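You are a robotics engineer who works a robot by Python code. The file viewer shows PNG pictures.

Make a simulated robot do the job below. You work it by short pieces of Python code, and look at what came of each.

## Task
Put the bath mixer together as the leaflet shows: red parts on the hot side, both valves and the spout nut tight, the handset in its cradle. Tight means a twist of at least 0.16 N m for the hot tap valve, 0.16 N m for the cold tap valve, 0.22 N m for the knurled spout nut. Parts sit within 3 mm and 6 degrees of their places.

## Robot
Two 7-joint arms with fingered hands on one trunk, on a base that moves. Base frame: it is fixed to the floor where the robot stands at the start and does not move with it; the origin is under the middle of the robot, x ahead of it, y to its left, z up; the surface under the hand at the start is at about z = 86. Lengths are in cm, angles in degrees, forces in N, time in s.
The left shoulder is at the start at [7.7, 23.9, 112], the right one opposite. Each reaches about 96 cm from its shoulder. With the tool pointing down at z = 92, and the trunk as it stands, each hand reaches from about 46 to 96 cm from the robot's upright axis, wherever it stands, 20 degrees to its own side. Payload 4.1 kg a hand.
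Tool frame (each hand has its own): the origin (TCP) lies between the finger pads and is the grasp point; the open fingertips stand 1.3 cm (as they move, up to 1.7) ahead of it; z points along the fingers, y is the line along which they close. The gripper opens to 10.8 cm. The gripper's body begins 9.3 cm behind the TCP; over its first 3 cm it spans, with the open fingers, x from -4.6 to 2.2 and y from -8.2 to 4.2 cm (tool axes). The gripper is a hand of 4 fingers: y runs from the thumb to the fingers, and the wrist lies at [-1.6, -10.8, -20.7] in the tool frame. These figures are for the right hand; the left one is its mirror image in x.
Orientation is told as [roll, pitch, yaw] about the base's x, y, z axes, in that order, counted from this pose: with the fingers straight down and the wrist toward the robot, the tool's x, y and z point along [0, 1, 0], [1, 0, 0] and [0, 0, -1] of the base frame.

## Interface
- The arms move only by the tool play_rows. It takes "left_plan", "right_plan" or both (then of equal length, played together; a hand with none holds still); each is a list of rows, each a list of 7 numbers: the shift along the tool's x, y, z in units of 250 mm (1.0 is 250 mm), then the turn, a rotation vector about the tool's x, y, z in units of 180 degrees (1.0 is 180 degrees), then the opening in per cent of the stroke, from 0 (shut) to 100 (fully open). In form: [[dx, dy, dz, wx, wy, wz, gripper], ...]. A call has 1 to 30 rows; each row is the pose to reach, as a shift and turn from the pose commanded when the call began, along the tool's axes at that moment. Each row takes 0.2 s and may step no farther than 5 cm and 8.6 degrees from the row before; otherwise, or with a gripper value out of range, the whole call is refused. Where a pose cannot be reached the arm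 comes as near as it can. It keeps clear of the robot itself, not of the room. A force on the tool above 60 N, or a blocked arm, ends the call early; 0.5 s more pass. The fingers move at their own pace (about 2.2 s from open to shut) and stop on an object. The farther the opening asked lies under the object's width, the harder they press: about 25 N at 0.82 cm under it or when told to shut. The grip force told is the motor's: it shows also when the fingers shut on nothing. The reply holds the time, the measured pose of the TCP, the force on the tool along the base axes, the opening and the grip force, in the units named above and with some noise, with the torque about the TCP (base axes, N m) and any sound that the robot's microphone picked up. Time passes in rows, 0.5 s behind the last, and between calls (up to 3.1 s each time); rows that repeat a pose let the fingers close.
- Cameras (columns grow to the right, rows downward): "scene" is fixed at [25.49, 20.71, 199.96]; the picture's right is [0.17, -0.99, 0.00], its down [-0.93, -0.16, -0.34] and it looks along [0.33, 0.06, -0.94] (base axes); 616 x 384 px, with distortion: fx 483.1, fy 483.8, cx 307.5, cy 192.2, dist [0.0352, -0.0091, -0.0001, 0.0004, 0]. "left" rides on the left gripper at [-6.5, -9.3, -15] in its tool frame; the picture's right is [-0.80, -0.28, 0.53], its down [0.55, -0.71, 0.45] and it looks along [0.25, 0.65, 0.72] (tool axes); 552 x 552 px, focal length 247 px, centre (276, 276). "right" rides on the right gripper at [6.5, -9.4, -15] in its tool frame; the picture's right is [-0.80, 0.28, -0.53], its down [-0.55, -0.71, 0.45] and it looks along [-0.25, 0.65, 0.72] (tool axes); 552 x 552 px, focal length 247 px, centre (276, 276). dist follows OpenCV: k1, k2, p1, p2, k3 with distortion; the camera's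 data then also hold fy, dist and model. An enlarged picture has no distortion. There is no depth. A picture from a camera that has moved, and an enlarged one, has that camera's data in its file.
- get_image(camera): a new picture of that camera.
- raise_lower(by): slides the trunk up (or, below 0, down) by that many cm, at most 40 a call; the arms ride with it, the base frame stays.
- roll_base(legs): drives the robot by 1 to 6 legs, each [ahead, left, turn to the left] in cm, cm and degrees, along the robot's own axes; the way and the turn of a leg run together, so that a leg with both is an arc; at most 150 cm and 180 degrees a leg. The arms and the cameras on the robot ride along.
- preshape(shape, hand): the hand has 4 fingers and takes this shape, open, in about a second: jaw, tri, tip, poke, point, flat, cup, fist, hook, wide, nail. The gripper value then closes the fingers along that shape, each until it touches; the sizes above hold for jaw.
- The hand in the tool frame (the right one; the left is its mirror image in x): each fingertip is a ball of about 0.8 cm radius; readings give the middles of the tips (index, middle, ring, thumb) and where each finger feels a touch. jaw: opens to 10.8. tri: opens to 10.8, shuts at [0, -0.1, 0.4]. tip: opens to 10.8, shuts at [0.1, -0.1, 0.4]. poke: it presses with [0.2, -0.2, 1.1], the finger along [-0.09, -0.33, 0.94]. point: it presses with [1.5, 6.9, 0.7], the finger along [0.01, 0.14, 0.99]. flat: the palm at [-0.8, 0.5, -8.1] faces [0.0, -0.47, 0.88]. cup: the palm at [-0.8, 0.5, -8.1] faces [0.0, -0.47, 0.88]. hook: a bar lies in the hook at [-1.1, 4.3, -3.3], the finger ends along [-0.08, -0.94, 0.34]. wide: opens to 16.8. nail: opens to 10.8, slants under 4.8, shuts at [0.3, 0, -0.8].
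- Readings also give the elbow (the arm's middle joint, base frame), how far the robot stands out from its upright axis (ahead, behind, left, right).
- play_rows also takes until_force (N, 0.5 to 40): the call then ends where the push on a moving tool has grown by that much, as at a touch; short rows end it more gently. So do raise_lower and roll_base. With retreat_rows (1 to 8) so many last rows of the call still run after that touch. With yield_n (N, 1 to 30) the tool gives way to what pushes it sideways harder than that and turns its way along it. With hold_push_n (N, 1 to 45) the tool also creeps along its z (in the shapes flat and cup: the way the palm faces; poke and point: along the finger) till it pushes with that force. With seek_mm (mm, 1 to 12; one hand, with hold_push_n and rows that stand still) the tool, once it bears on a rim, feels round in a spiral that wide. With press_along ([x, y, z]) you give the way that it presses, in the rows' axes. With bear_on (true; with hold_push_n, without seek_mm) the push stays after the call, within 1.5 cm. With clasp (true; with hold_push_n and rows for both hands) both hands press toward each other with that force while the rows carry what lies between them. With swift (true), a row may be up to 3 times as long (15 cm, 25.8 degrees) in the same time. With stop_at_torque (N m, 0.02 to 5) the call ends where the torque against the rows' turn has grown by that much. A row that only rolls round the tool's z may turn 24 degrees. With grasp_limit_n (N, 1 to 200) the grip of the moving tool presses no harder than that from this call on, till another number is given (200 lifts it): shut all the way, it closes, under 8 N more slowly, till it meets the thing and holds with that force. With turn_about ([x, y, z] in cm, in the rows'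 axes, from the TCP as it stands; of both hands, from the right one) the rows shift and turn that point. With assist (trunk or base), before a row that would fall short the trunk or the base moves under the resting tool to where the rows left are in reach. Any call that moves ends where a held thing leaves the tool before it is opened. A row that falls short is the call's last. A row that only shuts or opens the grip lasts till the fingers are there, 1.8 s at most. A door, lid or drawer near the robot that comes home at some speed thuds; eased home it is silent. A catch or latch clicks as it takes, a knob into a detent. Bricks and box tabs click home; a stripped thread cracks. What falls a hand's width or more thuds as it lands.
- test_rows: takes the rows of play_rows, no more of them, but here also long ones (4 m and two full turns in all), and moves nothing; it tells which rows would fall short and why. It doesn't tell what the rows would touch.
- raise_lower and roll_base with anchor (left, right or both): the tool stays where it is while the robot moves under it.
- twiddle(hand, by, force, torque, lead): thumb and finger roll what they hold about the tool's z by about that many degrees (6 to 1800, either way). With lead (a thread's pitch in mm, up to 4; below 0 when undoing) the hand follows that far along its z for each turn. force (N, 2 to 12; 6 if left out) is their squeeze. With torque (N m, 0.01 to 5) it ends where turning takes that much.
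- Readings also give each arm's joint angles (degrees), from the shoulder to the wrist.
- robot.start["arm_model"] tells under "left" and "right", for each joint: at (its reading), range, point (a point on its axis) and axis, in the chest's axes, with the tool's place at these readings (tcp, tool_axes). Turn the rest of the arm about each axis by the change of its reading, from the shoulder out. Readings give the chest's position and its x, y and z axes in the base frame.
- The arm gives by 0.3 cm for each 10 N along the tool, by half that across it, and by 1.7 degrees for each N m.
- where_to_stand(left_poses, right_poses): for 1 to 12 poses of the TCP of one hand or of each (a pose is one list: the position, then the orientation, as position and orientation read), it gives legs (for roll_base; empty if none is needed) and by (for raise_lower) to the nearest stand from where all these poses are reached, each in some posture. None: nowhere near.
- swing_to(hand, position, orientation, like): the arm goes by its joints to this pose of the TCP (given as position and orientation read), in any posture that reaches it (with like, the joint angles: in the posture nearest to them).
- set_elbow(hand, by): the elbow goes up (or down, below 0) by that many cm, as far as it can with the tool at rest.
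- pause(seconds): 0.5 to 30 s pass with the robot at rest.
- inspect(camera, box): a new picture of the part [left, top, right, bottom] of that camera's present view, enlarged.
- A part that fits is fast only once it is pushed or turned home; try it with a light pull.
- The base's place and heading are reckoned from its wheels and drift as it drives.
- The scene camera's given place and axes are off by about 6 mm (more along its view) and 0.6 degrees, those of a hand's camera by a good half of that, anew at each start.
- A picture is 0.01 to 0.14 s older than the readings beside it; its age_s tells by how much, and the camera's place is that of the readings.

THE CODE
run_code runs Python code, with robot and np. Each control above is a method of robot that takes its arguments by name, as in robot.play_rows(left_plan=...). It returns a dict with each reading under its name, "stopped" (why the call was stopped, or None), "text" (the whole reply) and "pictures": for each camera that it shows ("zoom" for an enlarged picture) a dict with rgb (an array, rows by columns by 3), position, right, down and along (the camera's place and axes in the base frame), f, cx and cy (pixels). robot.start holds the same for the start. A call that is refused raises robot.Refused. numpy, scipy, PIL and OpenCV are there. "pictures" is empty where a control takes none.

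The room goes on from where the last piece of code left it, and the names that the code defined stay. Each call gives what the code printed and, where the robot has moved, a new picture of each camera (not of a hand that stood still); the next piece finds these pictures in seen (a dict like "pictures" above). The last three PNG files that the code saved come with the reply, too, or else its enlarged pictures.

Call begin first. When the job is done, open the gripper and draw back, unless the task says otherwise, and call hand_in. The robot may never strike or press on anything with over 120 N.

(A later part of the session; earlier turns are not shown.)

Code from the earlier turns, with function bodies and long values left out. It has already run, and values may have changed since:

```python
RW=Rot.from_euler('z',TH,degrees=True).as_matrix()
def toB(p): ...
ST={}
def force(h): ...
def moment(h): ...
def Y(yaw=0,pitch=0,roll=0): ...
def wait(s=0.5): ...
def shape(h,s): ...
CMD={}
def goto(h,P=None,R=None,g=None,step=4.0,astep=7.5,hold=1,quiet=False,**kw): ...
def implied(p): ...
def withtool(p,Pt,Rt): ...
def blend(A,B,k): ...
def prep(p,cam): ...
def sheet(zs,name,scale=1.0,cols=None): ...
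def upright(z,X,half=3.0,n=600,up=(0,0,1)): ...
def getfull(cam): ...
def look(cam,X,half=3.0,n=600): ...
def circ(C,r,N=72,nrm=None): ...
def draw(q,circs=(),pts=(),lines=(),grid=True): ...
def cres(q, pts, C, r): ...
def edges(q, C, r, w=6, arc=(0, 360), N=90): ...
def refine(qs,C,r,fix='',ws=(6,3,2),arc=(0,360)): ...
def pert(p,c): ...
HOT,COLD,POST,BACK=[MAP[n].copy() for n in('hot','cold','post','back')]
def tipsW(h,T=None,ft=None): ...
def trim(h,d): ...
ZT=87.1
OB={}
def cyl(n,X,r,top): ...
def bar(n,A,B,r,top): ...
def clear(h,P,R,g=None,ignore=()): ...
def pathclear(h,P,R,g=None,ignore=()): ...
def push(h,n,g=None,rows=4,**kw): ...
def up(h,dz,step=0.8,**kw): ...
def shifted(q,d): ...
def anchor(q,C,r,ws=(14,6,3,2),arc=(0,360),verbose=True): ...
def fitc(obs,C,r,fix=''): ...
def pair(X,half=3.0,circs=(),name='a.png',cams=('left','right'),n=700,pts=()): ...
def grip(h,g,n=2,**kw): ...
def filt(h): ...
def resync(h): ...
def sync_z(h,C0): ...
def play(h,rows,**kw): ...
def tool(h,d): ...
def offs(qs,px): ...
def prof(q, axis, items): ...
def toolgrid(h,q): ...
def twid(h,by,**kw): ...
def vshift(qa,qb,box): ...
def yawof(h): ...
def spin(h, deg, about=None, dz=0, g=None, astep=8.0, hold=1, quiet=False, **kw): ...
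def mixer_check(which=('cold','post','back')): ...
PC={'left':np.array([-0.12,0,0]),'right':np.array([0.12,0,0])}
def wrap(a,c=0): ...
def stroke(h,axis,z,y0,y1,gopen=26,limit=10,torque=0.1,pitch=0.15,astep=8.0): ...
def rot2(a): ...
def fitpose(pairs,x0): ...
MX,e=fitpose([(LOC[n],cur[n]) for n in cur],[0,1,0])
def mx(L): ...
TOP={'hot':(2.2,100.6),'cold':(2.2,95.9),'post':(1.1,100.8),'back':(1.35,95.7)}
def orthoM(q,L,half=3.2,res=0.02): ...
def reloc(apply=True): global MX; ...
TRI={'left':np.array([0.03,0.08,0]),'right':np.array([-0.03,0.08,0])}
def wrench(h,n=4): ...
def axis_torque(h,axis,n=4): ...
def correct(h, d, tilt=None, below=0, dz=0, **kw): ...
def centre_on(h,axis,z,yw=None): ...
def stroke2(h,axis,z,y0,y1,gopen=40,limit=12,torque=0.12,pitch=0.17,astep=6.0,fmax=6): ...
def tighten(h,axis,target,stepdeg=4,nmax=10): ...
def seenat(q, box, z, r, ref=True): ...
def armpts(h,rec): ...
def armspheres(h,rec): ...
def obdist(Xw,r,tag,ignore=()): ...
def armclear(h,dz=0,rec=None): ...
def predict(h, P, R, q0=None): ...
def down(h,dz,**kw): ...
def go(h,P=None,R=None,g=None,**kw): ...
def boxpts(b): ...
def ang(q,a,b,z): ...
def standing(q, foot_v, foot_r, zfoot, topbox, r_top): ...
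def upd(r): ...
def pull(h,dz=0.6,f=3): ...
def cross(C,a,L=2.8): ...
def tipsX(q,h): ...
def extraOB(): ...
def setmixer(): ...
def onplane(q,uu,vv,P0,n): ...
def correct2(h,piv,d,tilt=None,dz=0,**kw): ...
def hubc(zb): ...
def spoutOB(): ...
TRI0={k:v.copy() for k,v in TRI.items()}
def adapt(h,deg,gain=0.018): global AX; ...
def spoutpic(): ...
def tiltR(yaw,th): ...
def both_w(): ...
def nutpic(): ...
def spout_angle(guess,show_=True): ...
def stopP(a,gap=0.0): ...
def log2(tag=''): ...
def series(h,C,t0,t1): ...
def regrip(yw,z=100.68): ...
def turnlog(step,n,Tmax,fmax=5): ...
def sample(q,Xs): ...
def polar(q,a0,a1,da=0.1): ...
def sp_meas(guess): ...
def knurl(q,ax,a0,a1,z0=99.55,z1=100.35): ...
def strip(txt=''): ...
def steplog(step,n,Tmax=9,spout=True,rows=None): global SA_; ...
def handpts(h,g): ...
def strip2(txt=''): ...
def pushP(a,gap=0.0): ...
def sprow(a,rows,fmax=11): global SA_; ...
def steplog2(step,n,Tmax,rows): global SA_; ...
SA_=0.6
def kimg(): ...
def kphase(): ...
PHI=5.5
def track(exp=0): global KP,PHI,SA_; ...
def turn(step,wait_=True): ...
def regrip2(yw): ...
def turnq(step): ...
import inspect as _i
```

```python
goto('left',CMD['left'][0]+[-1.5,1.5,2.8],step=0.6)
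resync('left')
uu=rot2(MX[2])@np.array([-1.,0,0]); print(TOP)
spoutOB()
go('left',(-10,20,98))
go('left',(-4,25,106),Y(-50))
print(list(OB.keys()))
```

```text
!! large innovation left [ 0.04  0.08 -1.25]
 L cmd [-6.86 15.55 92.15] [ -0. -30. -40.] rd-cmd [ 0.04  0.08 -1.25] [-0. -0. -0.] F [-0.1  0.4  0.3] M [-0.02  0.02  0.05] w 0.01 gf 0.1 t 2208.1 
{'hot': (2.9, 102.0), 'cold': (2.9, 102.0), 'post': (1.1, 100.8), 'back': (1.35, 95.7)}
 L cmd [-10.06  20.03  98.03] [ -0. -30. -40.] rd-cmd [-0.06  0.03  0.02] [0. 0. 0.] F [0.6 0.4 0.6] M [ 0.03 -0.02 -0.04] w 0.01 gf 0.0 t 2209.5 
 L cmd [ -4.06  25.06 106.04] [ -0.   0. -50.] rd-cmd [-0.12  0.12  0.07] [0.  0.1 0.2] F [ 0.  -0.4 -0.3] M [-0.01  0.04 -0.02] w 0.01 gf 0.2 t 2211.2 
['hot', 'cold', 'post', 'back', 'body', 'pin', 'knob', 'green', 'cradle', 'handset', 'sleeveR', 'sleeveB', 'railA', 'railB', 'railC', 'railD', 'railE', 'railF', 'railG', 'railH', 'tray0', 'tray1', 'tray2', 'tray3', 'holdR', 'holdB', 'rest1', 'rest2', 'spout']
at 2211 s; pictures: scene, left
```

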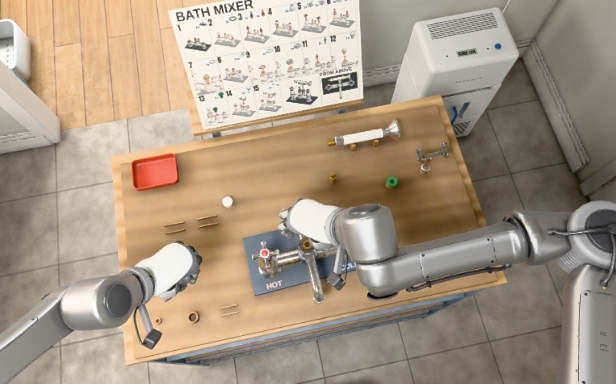

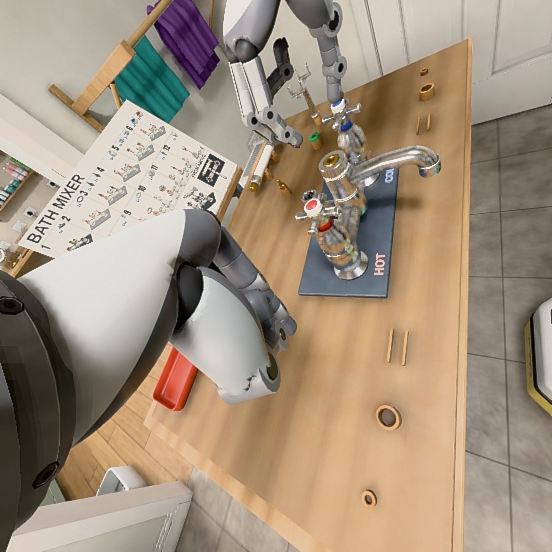

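```python
TOP['post']=(1.85,100.85); setmixer(); spoutOB()
go('right',(4,-19,110),Y(45))
reloc()
a,im=sp_meas(0); print('spout',a)
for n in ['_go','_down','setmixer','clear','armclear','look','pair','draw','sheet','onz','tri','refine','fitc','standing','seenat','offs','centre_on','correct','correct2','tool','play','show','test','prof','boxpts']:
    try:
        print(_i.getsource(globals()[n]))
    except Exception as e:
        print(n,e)
```

```text
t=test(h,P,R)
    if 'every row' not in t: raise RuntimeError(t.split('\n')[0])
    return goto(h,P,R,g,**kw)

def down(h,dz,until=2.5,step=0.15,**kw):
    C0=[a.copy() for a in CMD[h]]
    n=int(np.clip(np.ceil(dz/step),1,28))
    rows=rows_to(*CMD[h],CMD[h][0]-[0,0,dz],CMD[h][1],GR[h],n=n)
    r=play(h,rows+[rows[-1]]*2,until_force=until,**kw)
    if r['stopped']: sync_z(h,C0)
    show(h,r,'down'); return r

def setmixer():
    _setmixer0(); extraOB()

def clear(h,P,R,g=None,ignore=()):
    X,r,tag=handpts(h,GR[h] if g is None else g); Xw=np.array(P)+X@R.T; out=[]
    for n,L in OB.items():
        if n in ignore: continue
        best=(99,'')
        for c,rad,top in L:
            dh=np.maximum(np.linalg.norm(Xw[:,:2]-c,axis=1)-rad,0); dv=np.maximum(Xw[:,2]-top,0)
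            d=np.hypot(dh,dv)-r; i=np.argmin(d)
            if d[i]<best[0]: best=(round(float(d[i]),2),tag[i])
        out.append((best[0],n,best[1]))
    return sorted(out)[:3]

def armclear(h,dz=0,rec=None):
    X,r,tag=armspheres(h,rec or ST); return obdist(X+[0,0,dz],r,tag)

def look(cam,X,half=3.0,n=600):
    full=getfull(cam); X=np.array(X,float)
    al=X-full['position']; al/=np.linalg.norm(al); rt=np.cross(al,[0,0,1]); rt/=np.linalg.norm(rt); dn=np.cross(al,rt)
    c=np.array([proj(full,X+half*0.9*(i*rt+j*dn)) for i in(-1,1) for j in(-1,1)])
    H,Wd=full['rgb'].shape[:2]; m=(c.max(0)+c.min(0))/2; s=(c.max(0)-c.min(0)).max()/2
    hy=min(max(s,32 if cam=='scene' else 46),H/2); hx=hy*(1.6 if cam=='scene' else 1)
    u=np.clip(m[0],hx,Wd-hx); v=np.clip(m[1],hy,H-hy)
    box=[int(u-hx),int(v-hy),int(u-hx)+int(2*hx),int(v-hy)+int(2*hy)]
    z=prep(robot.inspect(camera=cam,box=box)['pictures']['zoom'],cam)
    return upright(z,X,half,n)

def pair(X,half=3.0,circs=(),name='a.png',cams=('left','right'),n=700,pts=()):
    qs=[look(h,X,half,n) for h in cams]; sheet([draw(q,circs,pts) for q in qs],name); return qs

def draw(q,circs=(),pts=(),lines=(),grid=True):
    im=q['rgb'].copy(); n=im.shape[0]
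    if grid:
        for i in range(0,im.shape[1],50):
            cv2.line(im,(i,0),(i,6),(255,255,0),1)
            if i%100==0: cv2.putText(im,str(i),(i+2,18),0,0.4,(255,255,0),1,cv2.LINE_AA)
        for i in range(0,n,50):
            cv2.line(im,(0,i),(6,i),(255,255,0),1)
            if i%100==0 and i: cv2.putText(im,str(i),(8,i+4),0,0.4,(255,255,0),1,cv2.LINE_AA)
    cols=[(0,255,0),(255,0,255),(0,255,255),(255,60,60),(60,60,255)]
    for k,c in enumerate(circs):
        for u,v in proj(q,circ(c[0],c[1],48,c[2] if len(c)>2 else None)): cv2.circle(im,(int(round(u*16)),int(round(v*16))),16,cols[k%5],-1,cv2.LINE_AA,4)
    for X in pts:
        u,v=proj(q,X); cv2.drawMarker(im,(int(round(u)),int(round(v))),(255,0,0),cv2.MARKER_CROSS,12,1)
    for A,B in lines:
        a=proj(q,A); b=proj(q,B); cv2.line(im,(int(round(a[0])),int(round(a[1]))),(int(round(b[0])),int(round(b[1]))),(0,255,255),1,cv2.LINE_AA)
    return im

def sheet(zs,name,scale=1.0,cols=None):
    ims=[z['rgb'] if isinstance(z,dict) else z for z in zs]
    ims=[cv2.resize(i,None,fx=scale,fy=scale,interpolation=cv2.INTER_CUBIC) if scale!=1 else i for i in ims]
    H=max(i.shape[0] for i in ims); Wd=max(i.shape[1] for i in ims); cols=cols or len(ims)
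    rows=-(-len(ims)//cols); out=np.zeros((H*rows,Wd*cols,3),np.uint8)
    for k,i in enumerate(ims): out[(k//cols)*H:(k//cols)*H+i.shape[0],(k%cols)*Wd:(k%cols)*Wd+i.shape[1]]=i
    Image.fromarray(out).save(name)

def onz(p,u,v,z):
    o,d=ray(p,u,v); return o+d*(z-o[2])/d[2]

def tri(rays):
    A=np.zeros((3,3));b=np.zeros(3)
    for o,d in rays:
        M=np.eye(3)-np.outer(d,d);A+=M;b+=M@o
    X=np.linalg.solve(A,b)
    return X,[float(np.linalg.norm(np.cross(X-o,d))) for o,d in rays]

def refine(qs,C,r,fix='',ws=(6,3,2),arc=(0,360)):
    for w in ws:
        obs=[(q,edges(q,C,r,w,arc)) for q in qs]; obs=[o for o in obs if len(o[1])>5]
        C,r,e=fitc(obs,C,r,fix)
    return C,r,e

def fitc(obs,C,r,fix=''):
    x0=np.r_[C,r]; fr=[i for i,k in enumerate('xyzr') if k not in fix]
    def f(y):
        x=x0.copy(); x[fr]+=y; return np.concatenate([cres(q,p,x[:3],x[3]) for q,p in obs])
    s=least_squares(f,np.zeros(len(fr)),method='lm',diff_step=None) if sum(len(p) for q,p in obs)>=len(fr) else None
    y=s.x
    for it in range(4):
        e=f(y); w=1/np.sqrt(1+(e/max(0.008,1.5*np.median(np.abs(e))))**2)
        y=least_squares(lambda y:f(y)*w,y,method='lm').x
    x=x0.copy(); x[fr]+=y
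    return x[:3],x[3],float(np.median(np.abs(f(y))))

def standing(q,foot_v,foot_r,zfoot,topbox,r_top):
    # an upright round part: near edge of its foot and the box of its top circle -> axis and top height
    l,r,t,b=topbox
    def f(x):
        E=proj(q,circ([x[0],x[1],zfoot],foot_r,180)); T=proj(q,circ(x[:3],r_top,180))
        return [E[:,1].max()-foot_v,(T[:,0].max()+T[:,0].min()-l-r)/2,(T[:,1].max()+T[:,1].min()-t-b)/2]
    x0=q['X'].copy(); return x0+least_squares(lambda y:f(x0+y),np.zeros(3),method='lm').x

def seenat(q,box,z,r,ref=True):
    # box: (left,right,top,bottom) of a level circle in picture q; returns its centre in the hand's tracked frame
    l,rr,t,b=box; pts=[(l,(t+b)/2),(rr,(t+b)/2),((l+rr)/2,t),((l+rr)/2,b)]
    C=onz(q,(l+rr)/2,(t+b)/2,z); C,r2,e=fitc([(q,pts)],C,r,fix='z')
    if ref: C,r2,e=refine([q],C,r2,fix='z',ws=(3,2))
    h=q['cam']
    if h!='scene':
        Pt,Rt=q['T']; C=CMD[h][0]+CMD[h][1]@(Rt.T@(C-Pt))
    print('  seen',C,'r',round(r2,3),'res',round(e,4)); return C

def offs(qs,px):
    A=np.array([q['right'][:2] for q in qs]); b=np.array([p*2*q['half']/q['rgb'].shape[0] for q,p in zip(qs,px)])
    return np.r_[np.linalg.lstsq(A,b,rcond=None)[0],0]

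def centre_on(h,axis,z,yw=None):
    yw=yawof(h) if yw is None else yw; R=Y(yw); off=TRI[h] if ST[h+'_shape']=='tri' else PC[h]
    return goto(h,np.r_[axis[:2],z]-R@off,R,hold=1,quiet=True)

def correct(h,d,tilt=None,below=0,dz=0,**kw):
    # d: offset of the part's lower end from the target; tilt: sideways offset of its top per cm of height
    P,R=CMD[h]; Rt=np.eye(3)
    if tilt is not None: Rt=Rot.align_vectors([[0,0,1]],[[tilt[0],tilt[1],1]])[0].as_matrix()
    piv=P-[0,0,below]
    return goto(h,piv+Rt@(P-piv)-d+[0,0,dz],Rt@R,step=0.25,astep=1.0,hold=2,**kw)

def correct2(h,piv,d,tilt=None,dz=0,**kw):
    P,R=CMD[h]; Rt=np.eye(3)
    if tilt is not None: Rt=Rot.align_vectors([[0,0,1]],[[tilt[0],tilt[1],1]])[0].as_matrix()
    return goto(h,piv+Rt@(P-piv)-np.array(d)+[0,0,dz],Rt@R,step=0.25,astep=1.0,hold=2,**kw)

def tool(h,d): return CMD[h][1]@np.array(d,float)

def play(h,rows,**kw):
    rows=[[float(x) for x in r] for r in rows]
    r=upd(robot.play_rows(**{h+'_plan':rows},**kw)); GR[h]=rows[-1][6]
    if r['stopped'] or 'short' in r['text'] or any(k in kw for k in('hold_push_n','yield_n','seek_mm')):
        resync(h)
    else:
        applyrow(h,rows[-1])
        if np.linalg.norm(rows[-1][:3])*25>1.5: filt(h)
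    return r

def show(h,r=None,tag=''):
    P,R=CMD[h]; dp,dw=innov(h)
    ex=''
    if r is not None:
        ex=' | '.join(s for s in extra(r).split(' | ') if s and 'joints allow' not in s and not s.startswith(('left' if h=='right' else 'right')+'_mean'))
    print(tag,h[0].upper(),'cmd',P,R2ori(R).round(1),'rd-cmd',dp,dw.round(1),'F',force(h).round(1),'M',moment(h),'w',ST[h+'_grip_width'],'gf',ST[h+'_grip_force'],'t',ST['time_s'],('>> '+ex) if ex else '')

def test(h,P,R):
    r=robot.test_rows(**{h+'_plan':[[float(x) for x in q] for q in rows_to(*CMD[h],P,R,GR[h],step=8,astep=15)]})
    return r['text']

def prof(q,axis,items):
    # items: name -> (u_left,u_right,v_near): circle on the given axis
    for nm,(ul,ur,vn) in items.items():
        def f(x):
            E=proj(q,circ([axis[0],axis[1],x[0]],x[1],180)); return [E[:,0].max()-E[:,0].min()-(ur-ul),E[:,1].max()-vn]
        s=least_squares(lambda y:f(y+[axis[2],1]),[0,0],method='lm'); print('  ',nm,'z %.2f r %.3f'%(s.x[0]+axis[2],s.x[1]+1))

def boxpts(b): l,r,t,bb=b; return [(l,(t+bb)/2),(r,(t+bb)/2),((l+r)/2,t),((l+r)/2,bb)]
at 2214 s; pictures: scene, right, 3805_zoom.png, 3806_zoom.png, 3807_zoom.png
```

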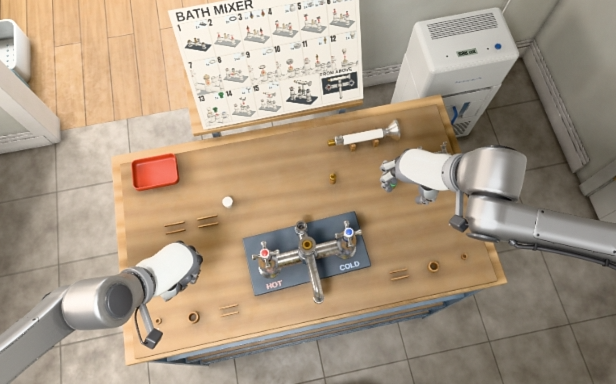

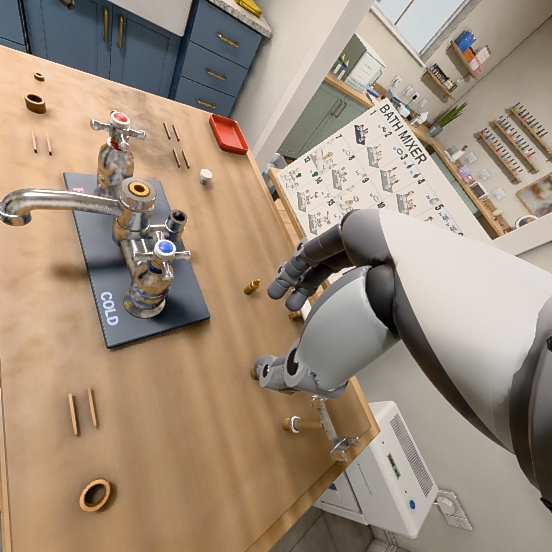

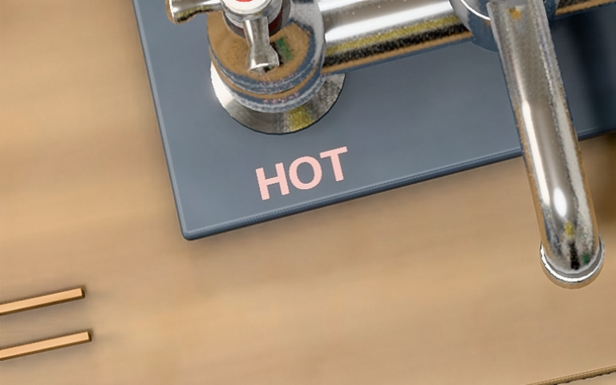

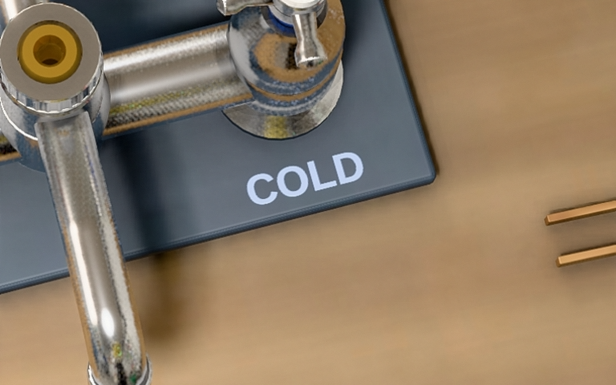

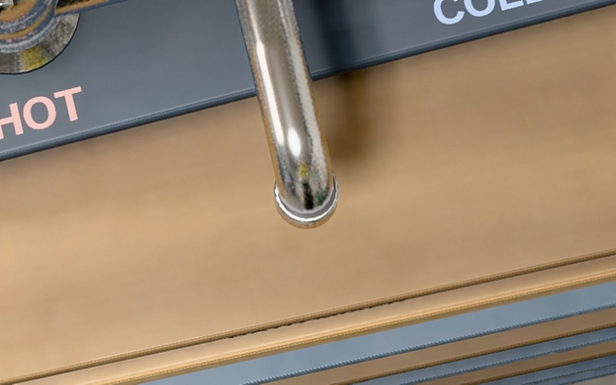

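```python
print(MX,POST,BACK,a)
print(PC,TRI,TRI0)
z1=robot.inspect(camera='scene',box=[270,40,372,104])['pictures']['zoom']['rgb']
z2=robot.inspect(camera='scene',box=[190,76,292,140])['pictures']['zoom']['rgb']
sheet([z1,z2],'a.png',scale=1.6,cols=1)
```

```text
[-0.46  1.49  3.11] [ -0.46   1.49 100.79] [ 5.34  1.81 95.65] -1.0999999999999996
{'left': array([-0.12,  0.  ,  0.  ]), 'right': array([0.12, 0.  , 0.  ])} {'left': array([0.03, 0.08, 0.  ]), 'right': array([ 0.08, -0.15,  0.  ])} {'left': array([0.03, 0.08, 0.  ]), 'right': array([-0.03,  0.08,  0.  ])}
at 2214 s; pictures: a.png
```

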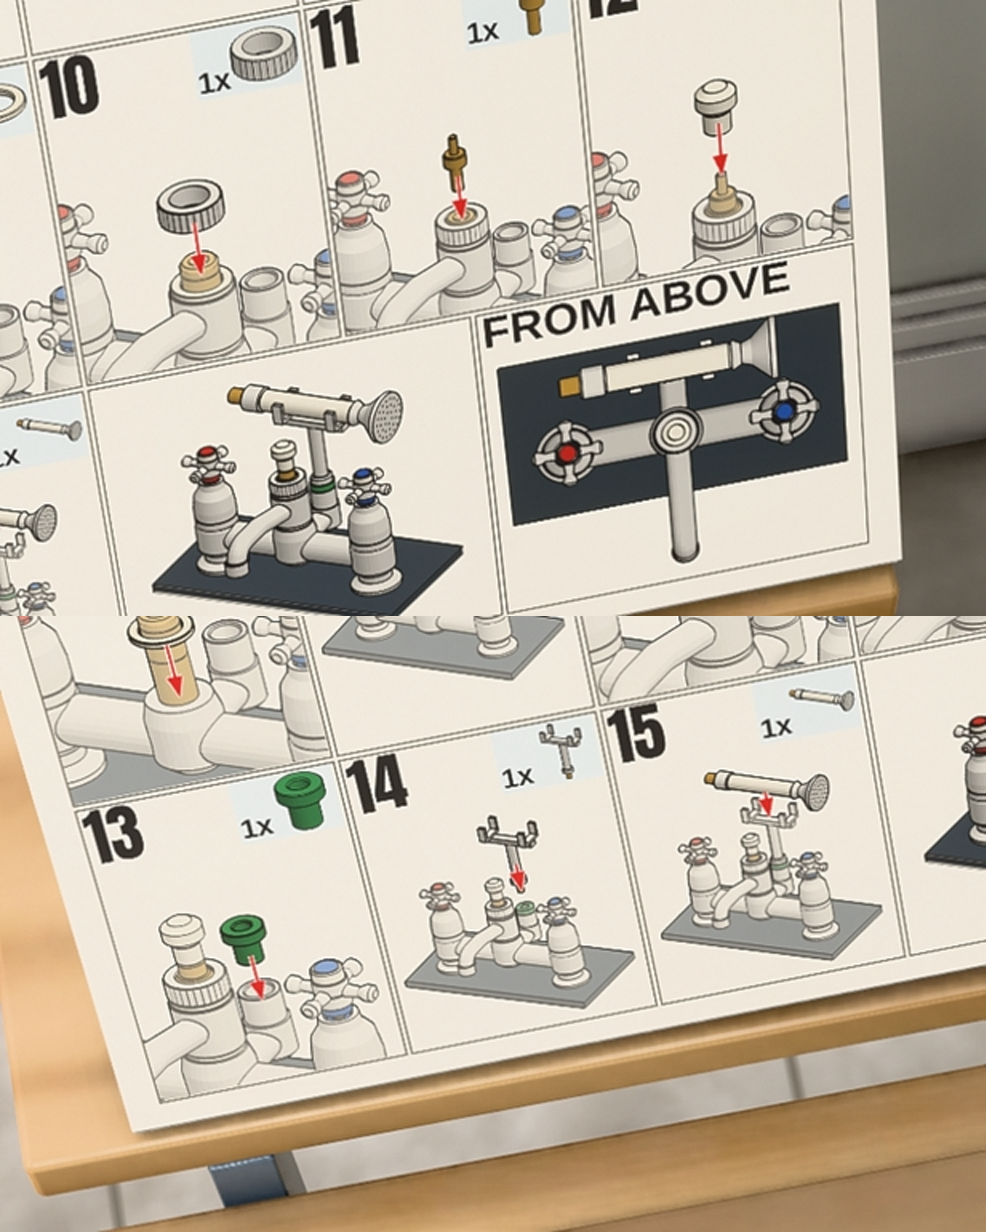

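```python
TRI['right']=TRI0['right'].copy()
shape('right','tip'); grip('right',35,1)
go('right',(15,-11,106),Y(55))
go('right',(17.9,-8.5,96.5),Y(55))
print(armclear('right',-6), ST['right_joints'] if 'right_joints' in ST else [k for k in ST if k.startswith('right')])
q=look('right',(17.94,-8.5,89.5),3.5,800); qs=look('scene',(17.94,-8.5,89.5),3.5,800)
sheet([draw(q),draw(qs)],'a.png')
```

```text
grip R cmd [  3.99 -19.03 110.  ] [ 0. -0. 45.] rd-cmd [-0.05 -0.06  0.02] [0.1 0.  0.1] F [-0.5  0.5  0.2] M [-0.01  0.   -0.03] w 3.41 gf 0.2 t 2216.7 >> right_mean force: [-0.04, 0.11, 0.03]
 R cmd [ 14.98 -11.02 105.99] [ 0. -0. 55.] rd-cmd [-0.12 -0.14 -0.05] [ 0.2  0.2 -0.1] F [ 0.2 -1.1  0.1] M [ 0.04  0.02 -0.02] w 3.54 gf 0.0 t 2218.3 
 R cmd [17.89 -8.52 96.49] [ 0. -0. 55.] rd-cmd [-0.06 -0.16 -0.04] [ 0.1  0.2 -0.1] F [ 0.5 -0.2  0. ] M [-0.02 -0.    0.04] w 3.54 gf 0.0 t 2220.1 
[(7.72, 'cold', 'disc'), (9.6, 'cradle', 'housing')] ['right_position', 'right_orientation', 'right_force', 'right_moment', 'right_grip_width', 'right_grip_force', 'right_shape', 'right_fingertips', 'right_joint angles', 'right_elbow', 'right_mean force', "right joints allow a turn about the tool's z of", 'right hand out of reach, approached as far as the arm can']
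at 2220 s; pictures: scene, right, a.png
```

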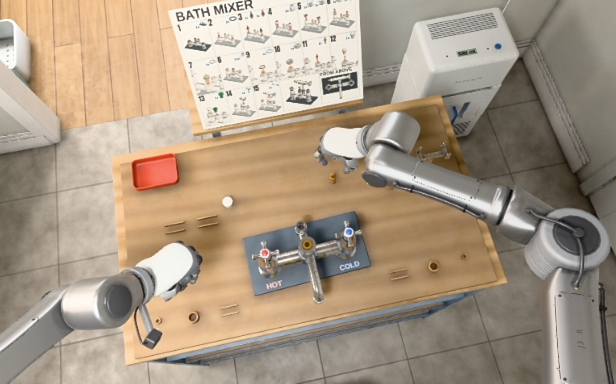

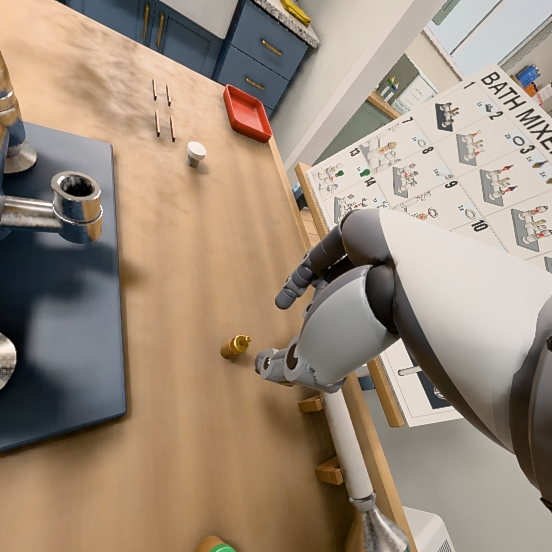

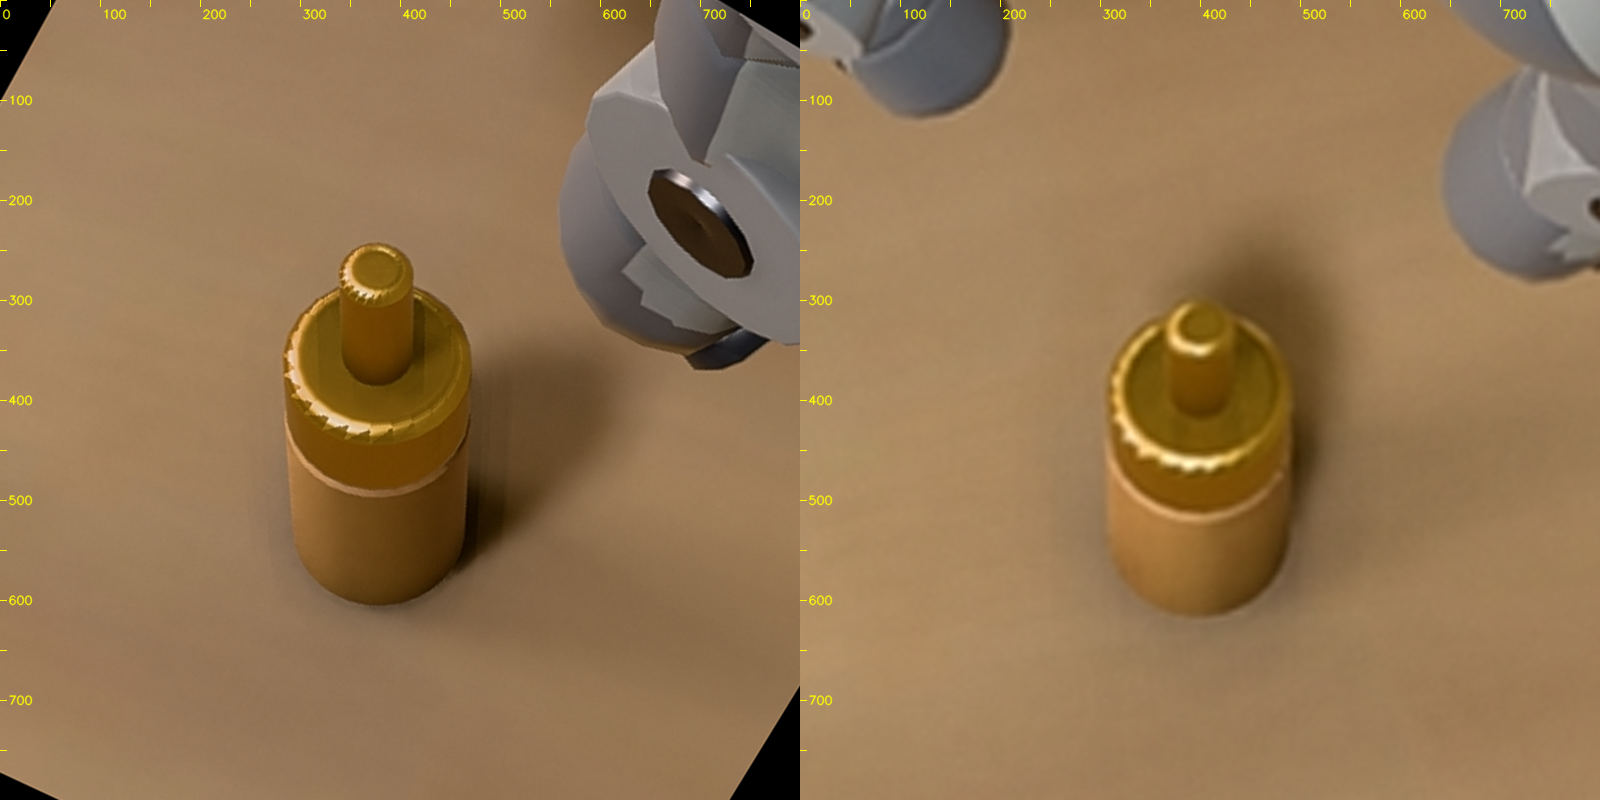

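```python
x=standing(q,604,0.81,ZT,(339,413,243,306),0.3); print(x)
prof(q,x,{'foot':(292,465,604),'collar bottom':(286,470,490),'collar top':(284,471,443),'stub foot':(342,413,384),'stub top':(339,413,306)})
xs=standing(qs,616,0.81,ZT,(364,433,299,356),0.3); print(xs)
prof(qs,xs,{'foot':(308,491,616),'collar bottom':(307,492,513),'collar top':(307,492,475),'stub foot':(368,431,416),'stub top':(364,433,356)})
print(ST['right_fingertips'], ST['right_joint angles'])
shape('left','tip'); grip('left',30,1)
go('left',(14,12,106),Y(-62))
go('left',(14,8,100),Y(-75))
print(armclear('left'))
qq=pair((17.94,-8.3,89.5),3.5,n=800)
```

```text
[17.81 -8.35 91.76]
   foot z 87.12 r 0.820
   collar bottom z 89.48 r 0.804
   collar top z 90.34 r 0.793
   stub foot z 90.46 r 0.300
   stub top z 91.76 r 0.297
[17.68 -8.41 91.78]
   foot z 87.11 r 0.815
   collar bottom z 89.53 r 0.808
   collar top z 90.40 r 0.803
   stub foot z 90.45 r 0.273
   stub top z 91.86 r 0.296
[[0.03, 2.56, 0.42], [-1.01, -0.34, -5.04], [-2.63, -0.75, -5.98], [-0.24, -2.69, 0.36]] [74.4, 42.3, -75.0, 80.5, 87.0, -44.7, -3.2]
grip L cmd [ -4.06  25.06 106.04] [ -0.   0. -50.] rd-cmd [ 0.05  0.03 -0.09] [0.1 0.1 0.2] F [ 0.1 -0.1 -0.4] M [-0.03  0.   -0.04] w 2.78 gf 0.0 t 2223.3 >> left_mean force: [-0.15, 0.18, 0.03]
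 L cmd [ 14.01  11.97 106.  ] [ -0.  -0. -62.] rd-cmd [ 0.02 -0.08 -0.01] [-0.   0.1  0.2] F [ 0.4 -0.6 -0.1] M [0.01 0.03 0.  ] w 2.99 gf 0.2 t 2226.0 
 L cmd [ 14.03   7.98 100.  ] [  0.  -0. -75.] rd-cmd [ 0.12 -0.07  0.02] [-0.  -0.2  0.1] F [ 0.5  0.7 -0.6] M [-0.    0.04  0.02] w 2.99 gf 0.1 t 2227.1 
[(18.53, 'hot', 'forearm'), (23.8, 'knob', 'forearm')]
at 2227 s; pictures: scene, left, a.png
```

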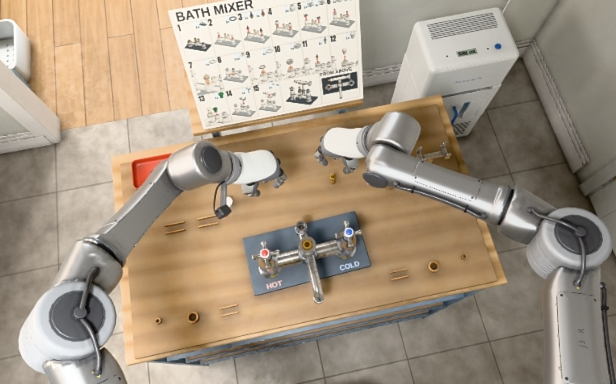

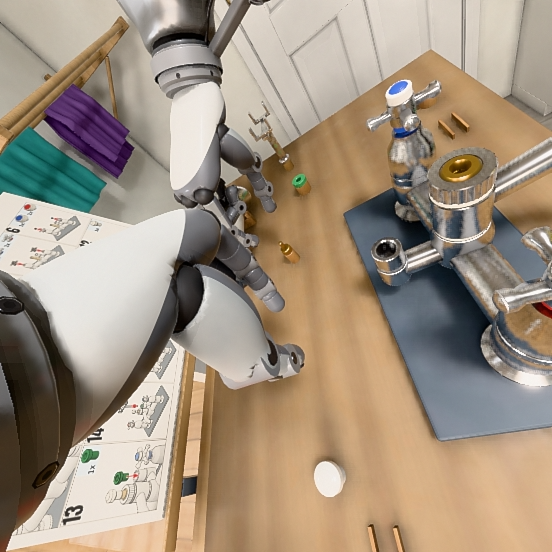

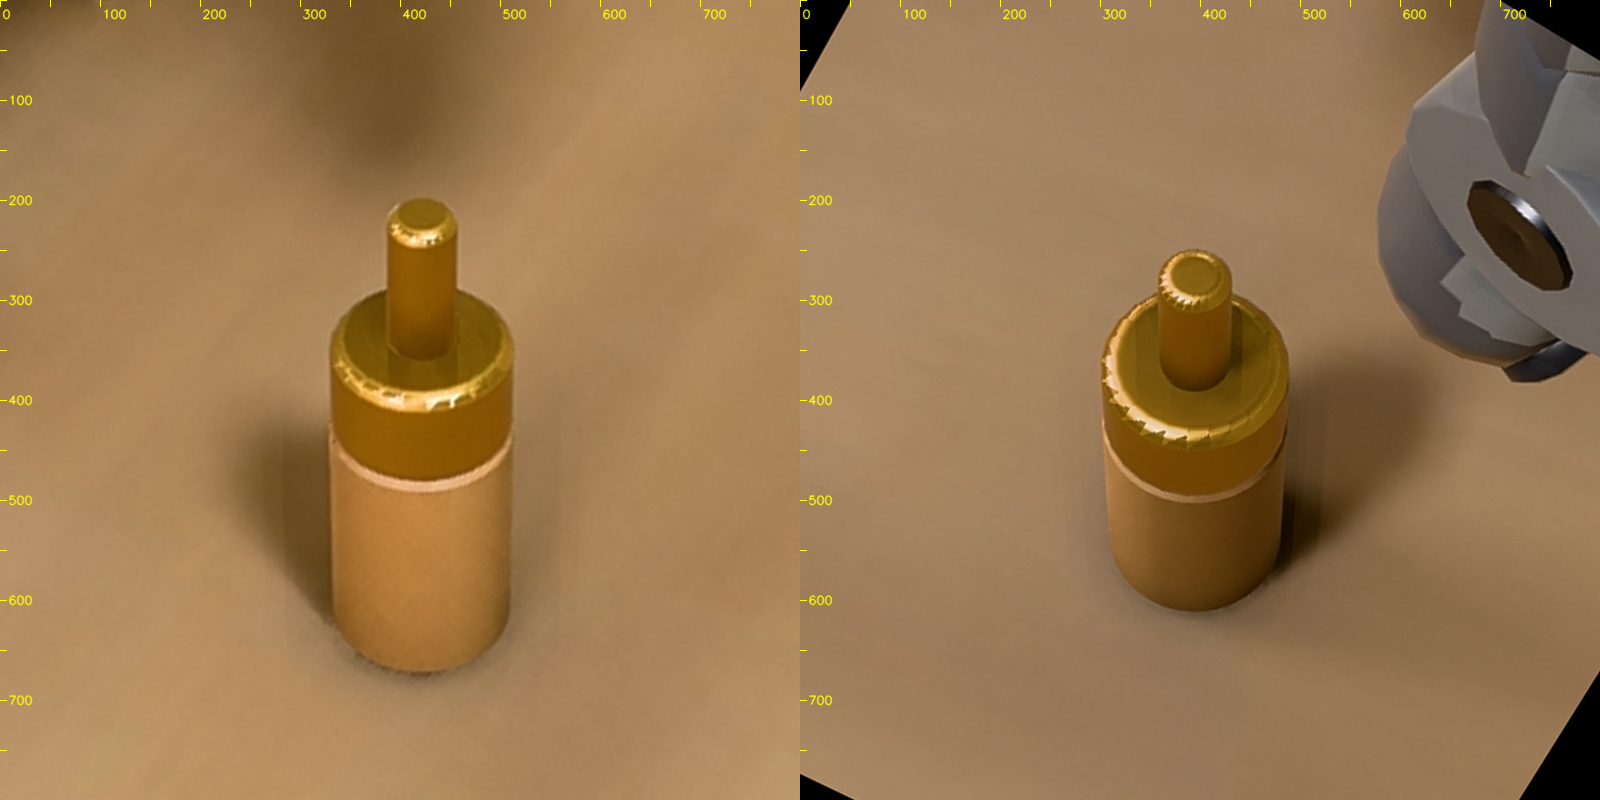

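```python
xl=standing(qq[0],673,0.82,ZT,(387,458,198,250),0.3); print(xl)
xr=standing(qq[1],611,0.82,ZT,(358,432,249,312),0.3); print(xr)
PC['right']=np.array([0.03,-0.05,0]); PC['left']=np.array([-0.03,-0.05,0])
PIN=(x+xr)/2
grip('right',26,1)
centre_on('right',PIN,93.5)
down('right',93.5-90.55,step=0.3,until=2.5)
print(ST['right_fingertips'])
qq=pair((PIN[0],PIN[1],90.2),3.5,n=800)
```

```text
[17.67 -8.19 91.74]
[17.81 -8.31 91.74]
grip R cmd [17.89 -8.52 96.49] [ 0. -0. 55.] rd-cmd [-0.24 -0.08 -0.  ] [0.2 0.1 0.1] F [ 0.4  0.1 -0.2] M [-0.02 -0.02 -0.01] w 2.46 gf 0.1 t 2228.6 >> right_mean force: [-0.01, 0.12, 0.12]
down R cmd [17.84 -8.33 90.56] [ 0. -0. 55.] rd-cmd [-0.04 -0.16 -0.01] [0.2 0.1 0.1] F [-0.3 -0.6  0.4] M [ 0.    0.03 -0.01] w 2.46 gf 0.0 t 2231.8 >> right_mean force: [0.19, 0.37, 0.19]
[[0.04, 2.17, 0.55], [-0.91, -0.41, -5.11], [-2.76, -0.71, -5.9], [-0.08, -2.15, 0.39]]
at 2232 s; pictures: scene, right, a.png
```

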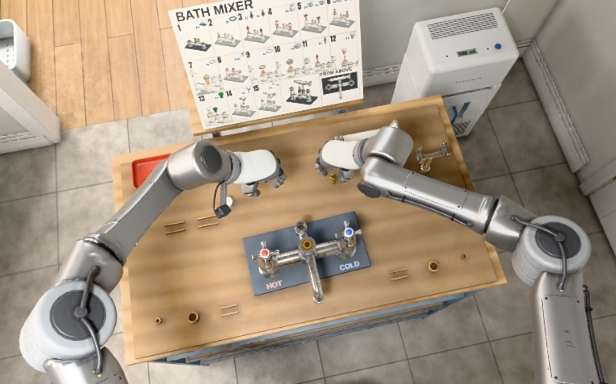

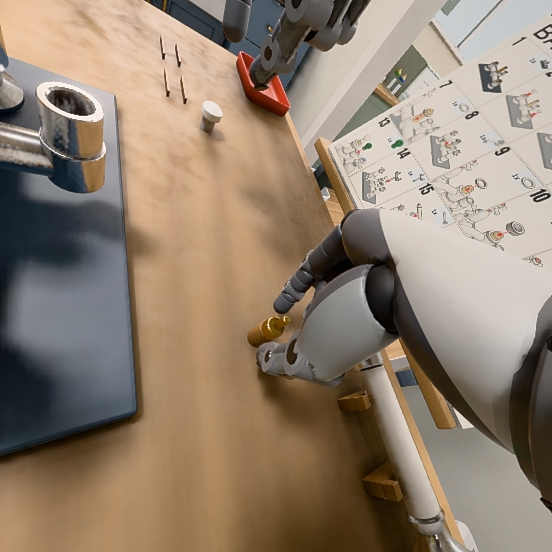

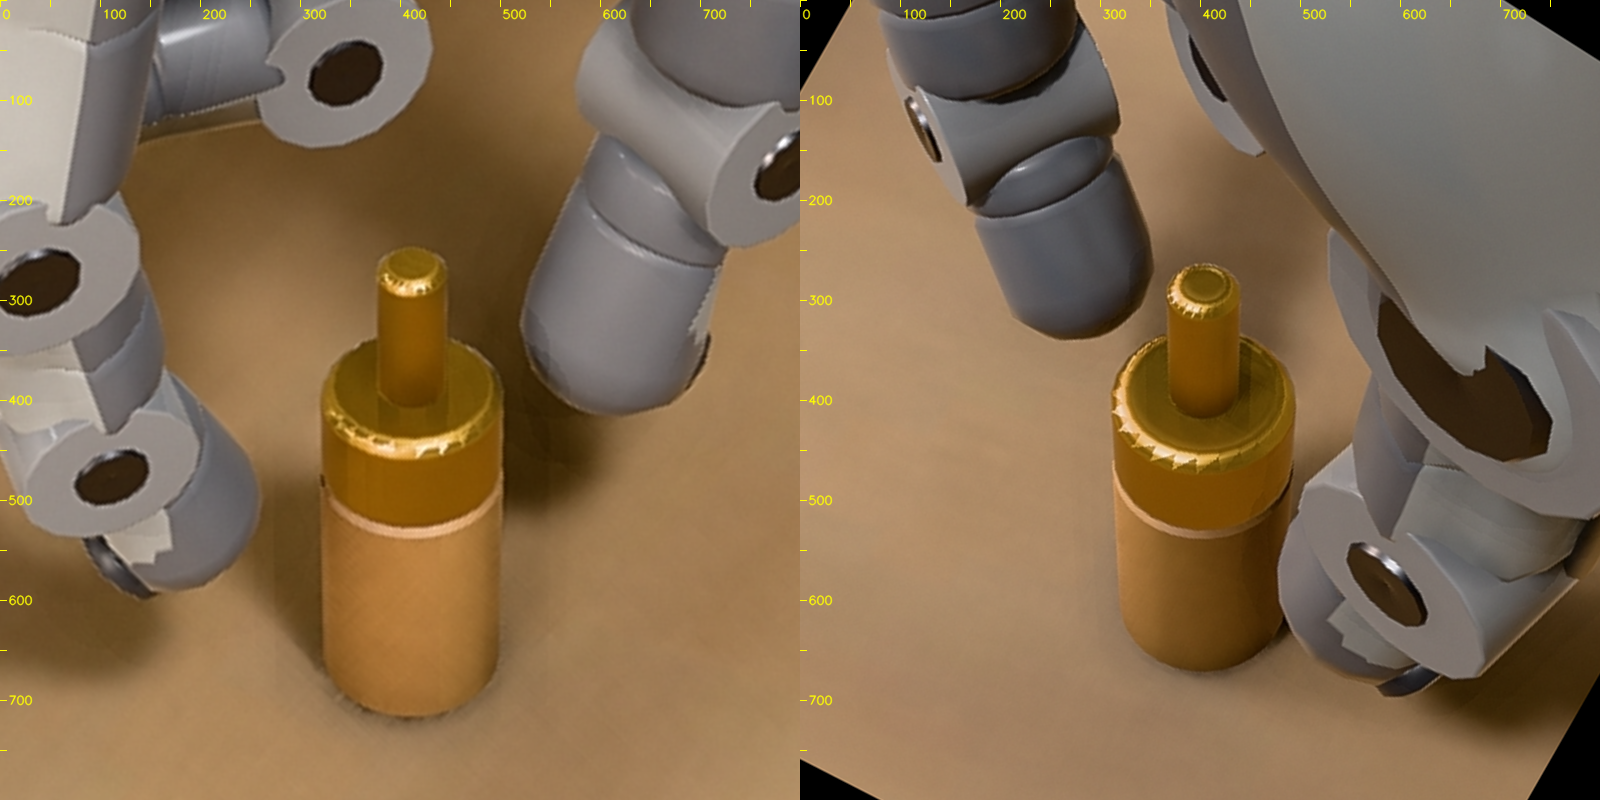

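```python
d=offs(qq,[-10,12]); print(d)
correct('right',d*0.8)
grip('right',0,3,grasp_limit_n=6)
grip('right',0,2,grasp_limit_n=10)
print(wrench('right',3))
pull('right',0.8,3)
qq=pair((PIN[0],PIN[1],90.5),3.5,n=800)
```

```text
[ 0.13 -0.06  0.  ]
 R cmd [17.73 -8.28 90.56] [ 0. -0. 55.] rd-cmd [-0.14 -0.1  -0.02] [0.2 0.1 0.1] F [ 0.6  0.2 -0.5] M [-0.01  0.    0.02] w 2.46 gf 0.0 t 2232.5 >> right_mean force: [0.25, -0.28, 0.28]
grip R cmd [17.73 -8.28 90.56] [ 0. -0. 55.] rd-cmd [-0.14 -0.08 -0.03] [0.2 0.1 0.1] F [ 0.6  0.7 -0.5] M [ 0.01 -0.03 -0.04] w 0.76 gf 6.0 t 2234.2 >> right_mean force: [0.24, 0.23, 0.13] | right_touch: [[0.05, 0.72, 0.48], -, -, [0.03, -0.91, 0.28]]
grip R cmd [17.73 -8.28 90.56] [ 0. -0. 55.] rd-cmd [-0.13 -0.08 -0.03] [0.2 0.1 0.1] F [ 0.7  0.7 -0.2] M [ 0.02 -0.01  0.01] w 0.81 gf 10.0 t 2235.1 >> right_mean force: [0.19, 0.45, 0.16] | right_touch: [[0.16, 0.79, 0.44], -, -, [-0.05, -0.89, 0.27]]
(array([ 0.79,  0.42, -0.03]), array([ 0.01, -0.02,  0.01]))
pull R cmd [17.73 -8.28 91.36] [ 0. -0. 55.] rd-cmd [-0.05 -0.06  0.06] [0.2 0.1 0.1] F [-0.3 -0.7 -0.7] M [0.04 0.01 0.01] w 0.75 gf 10.0 t 2238.8 >> right_mean force: [0.16, -0.17, 0.01] | right_touch: [[0.15, 0.75, 0.5], -, -, [0.01, -0.93, 0.27]]
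at 2239 s; pictures: scene, right, a.png
```

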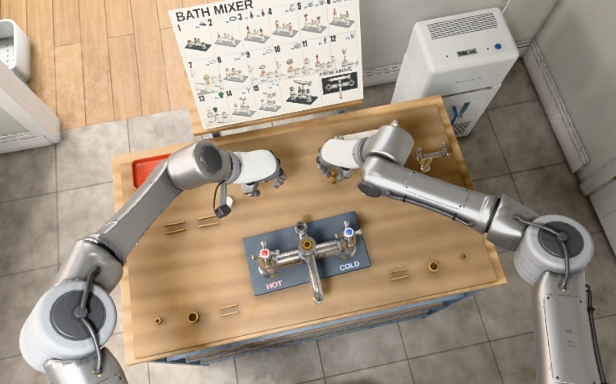

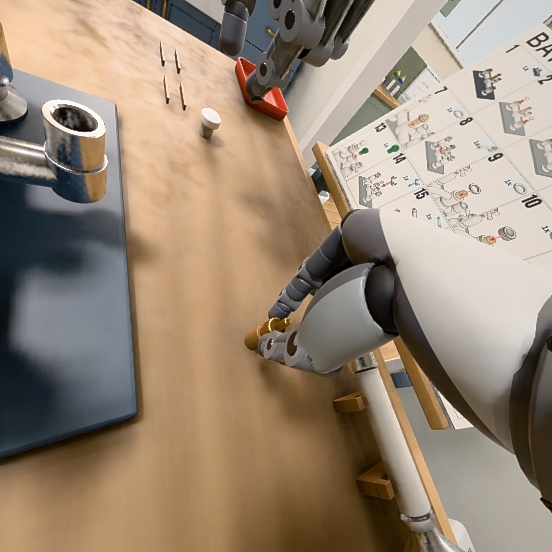

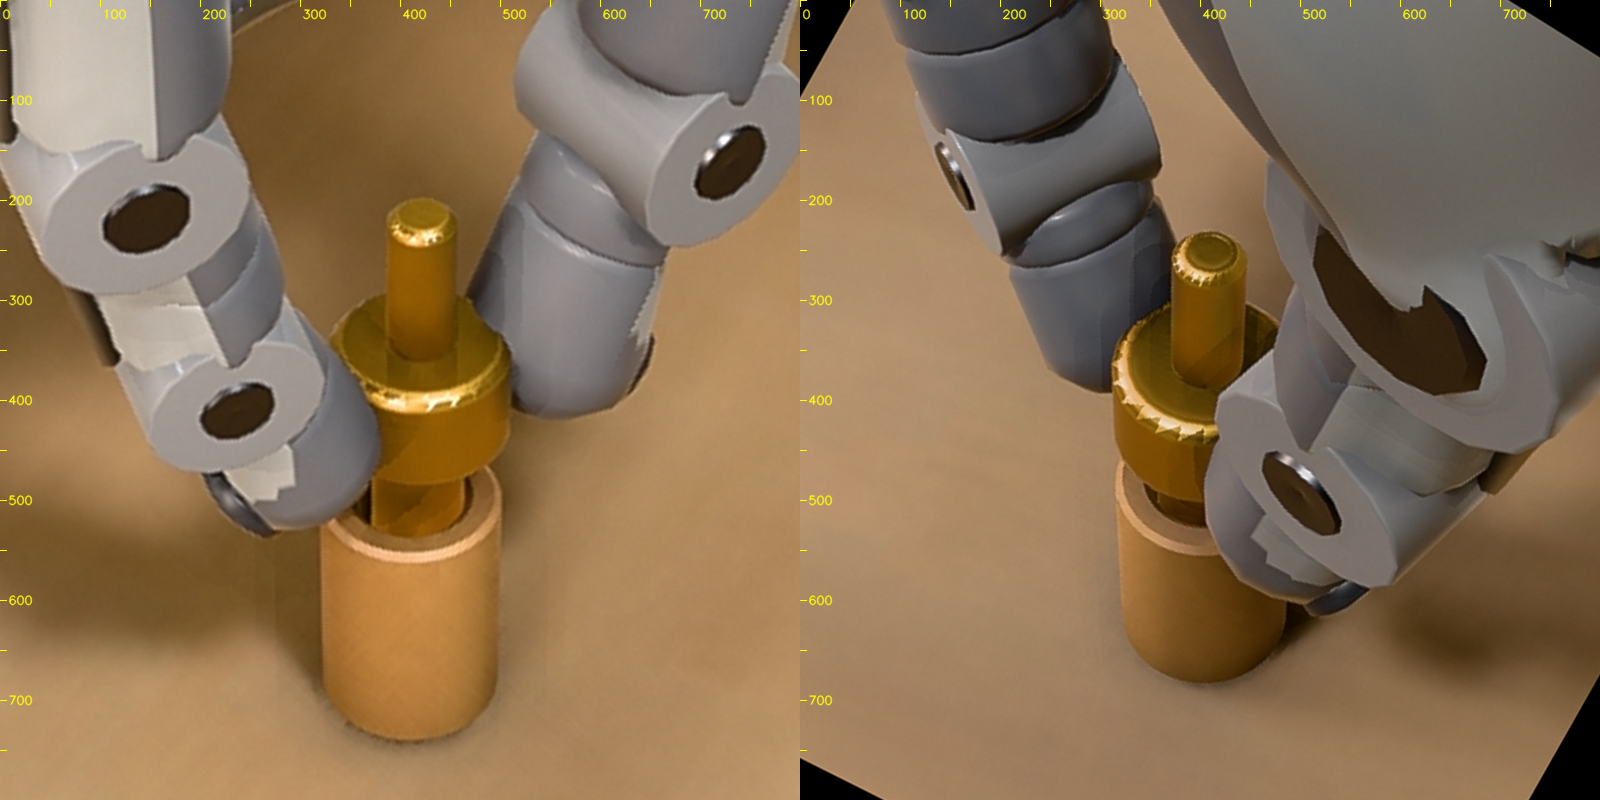

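```python
up('right',3.2,step=0.4,until_force=3)
OB['pin']=[(PIN[:2].copy(),0.85,89.5)]
qq=pair((PIN[0],PIN[1],93.3),3.5,n=800)
```

```text
R cmd [17.73 -8.29 94.55] [ 0. -0. 55.] rd-cmd [-0.01 -0.13 -0.01] [0.2 0.1 0.1] F [-0.1  0.5 -0.4] M [0.01 0.01 0.02] w 0.79 gf 9.9 t 2240.8 >> right_touch: [[0.14, 0.66, 0.42], -, -, [0.02, -0.95, 0.35]]
at 2241 s; pictures: scene, right, a.png
```

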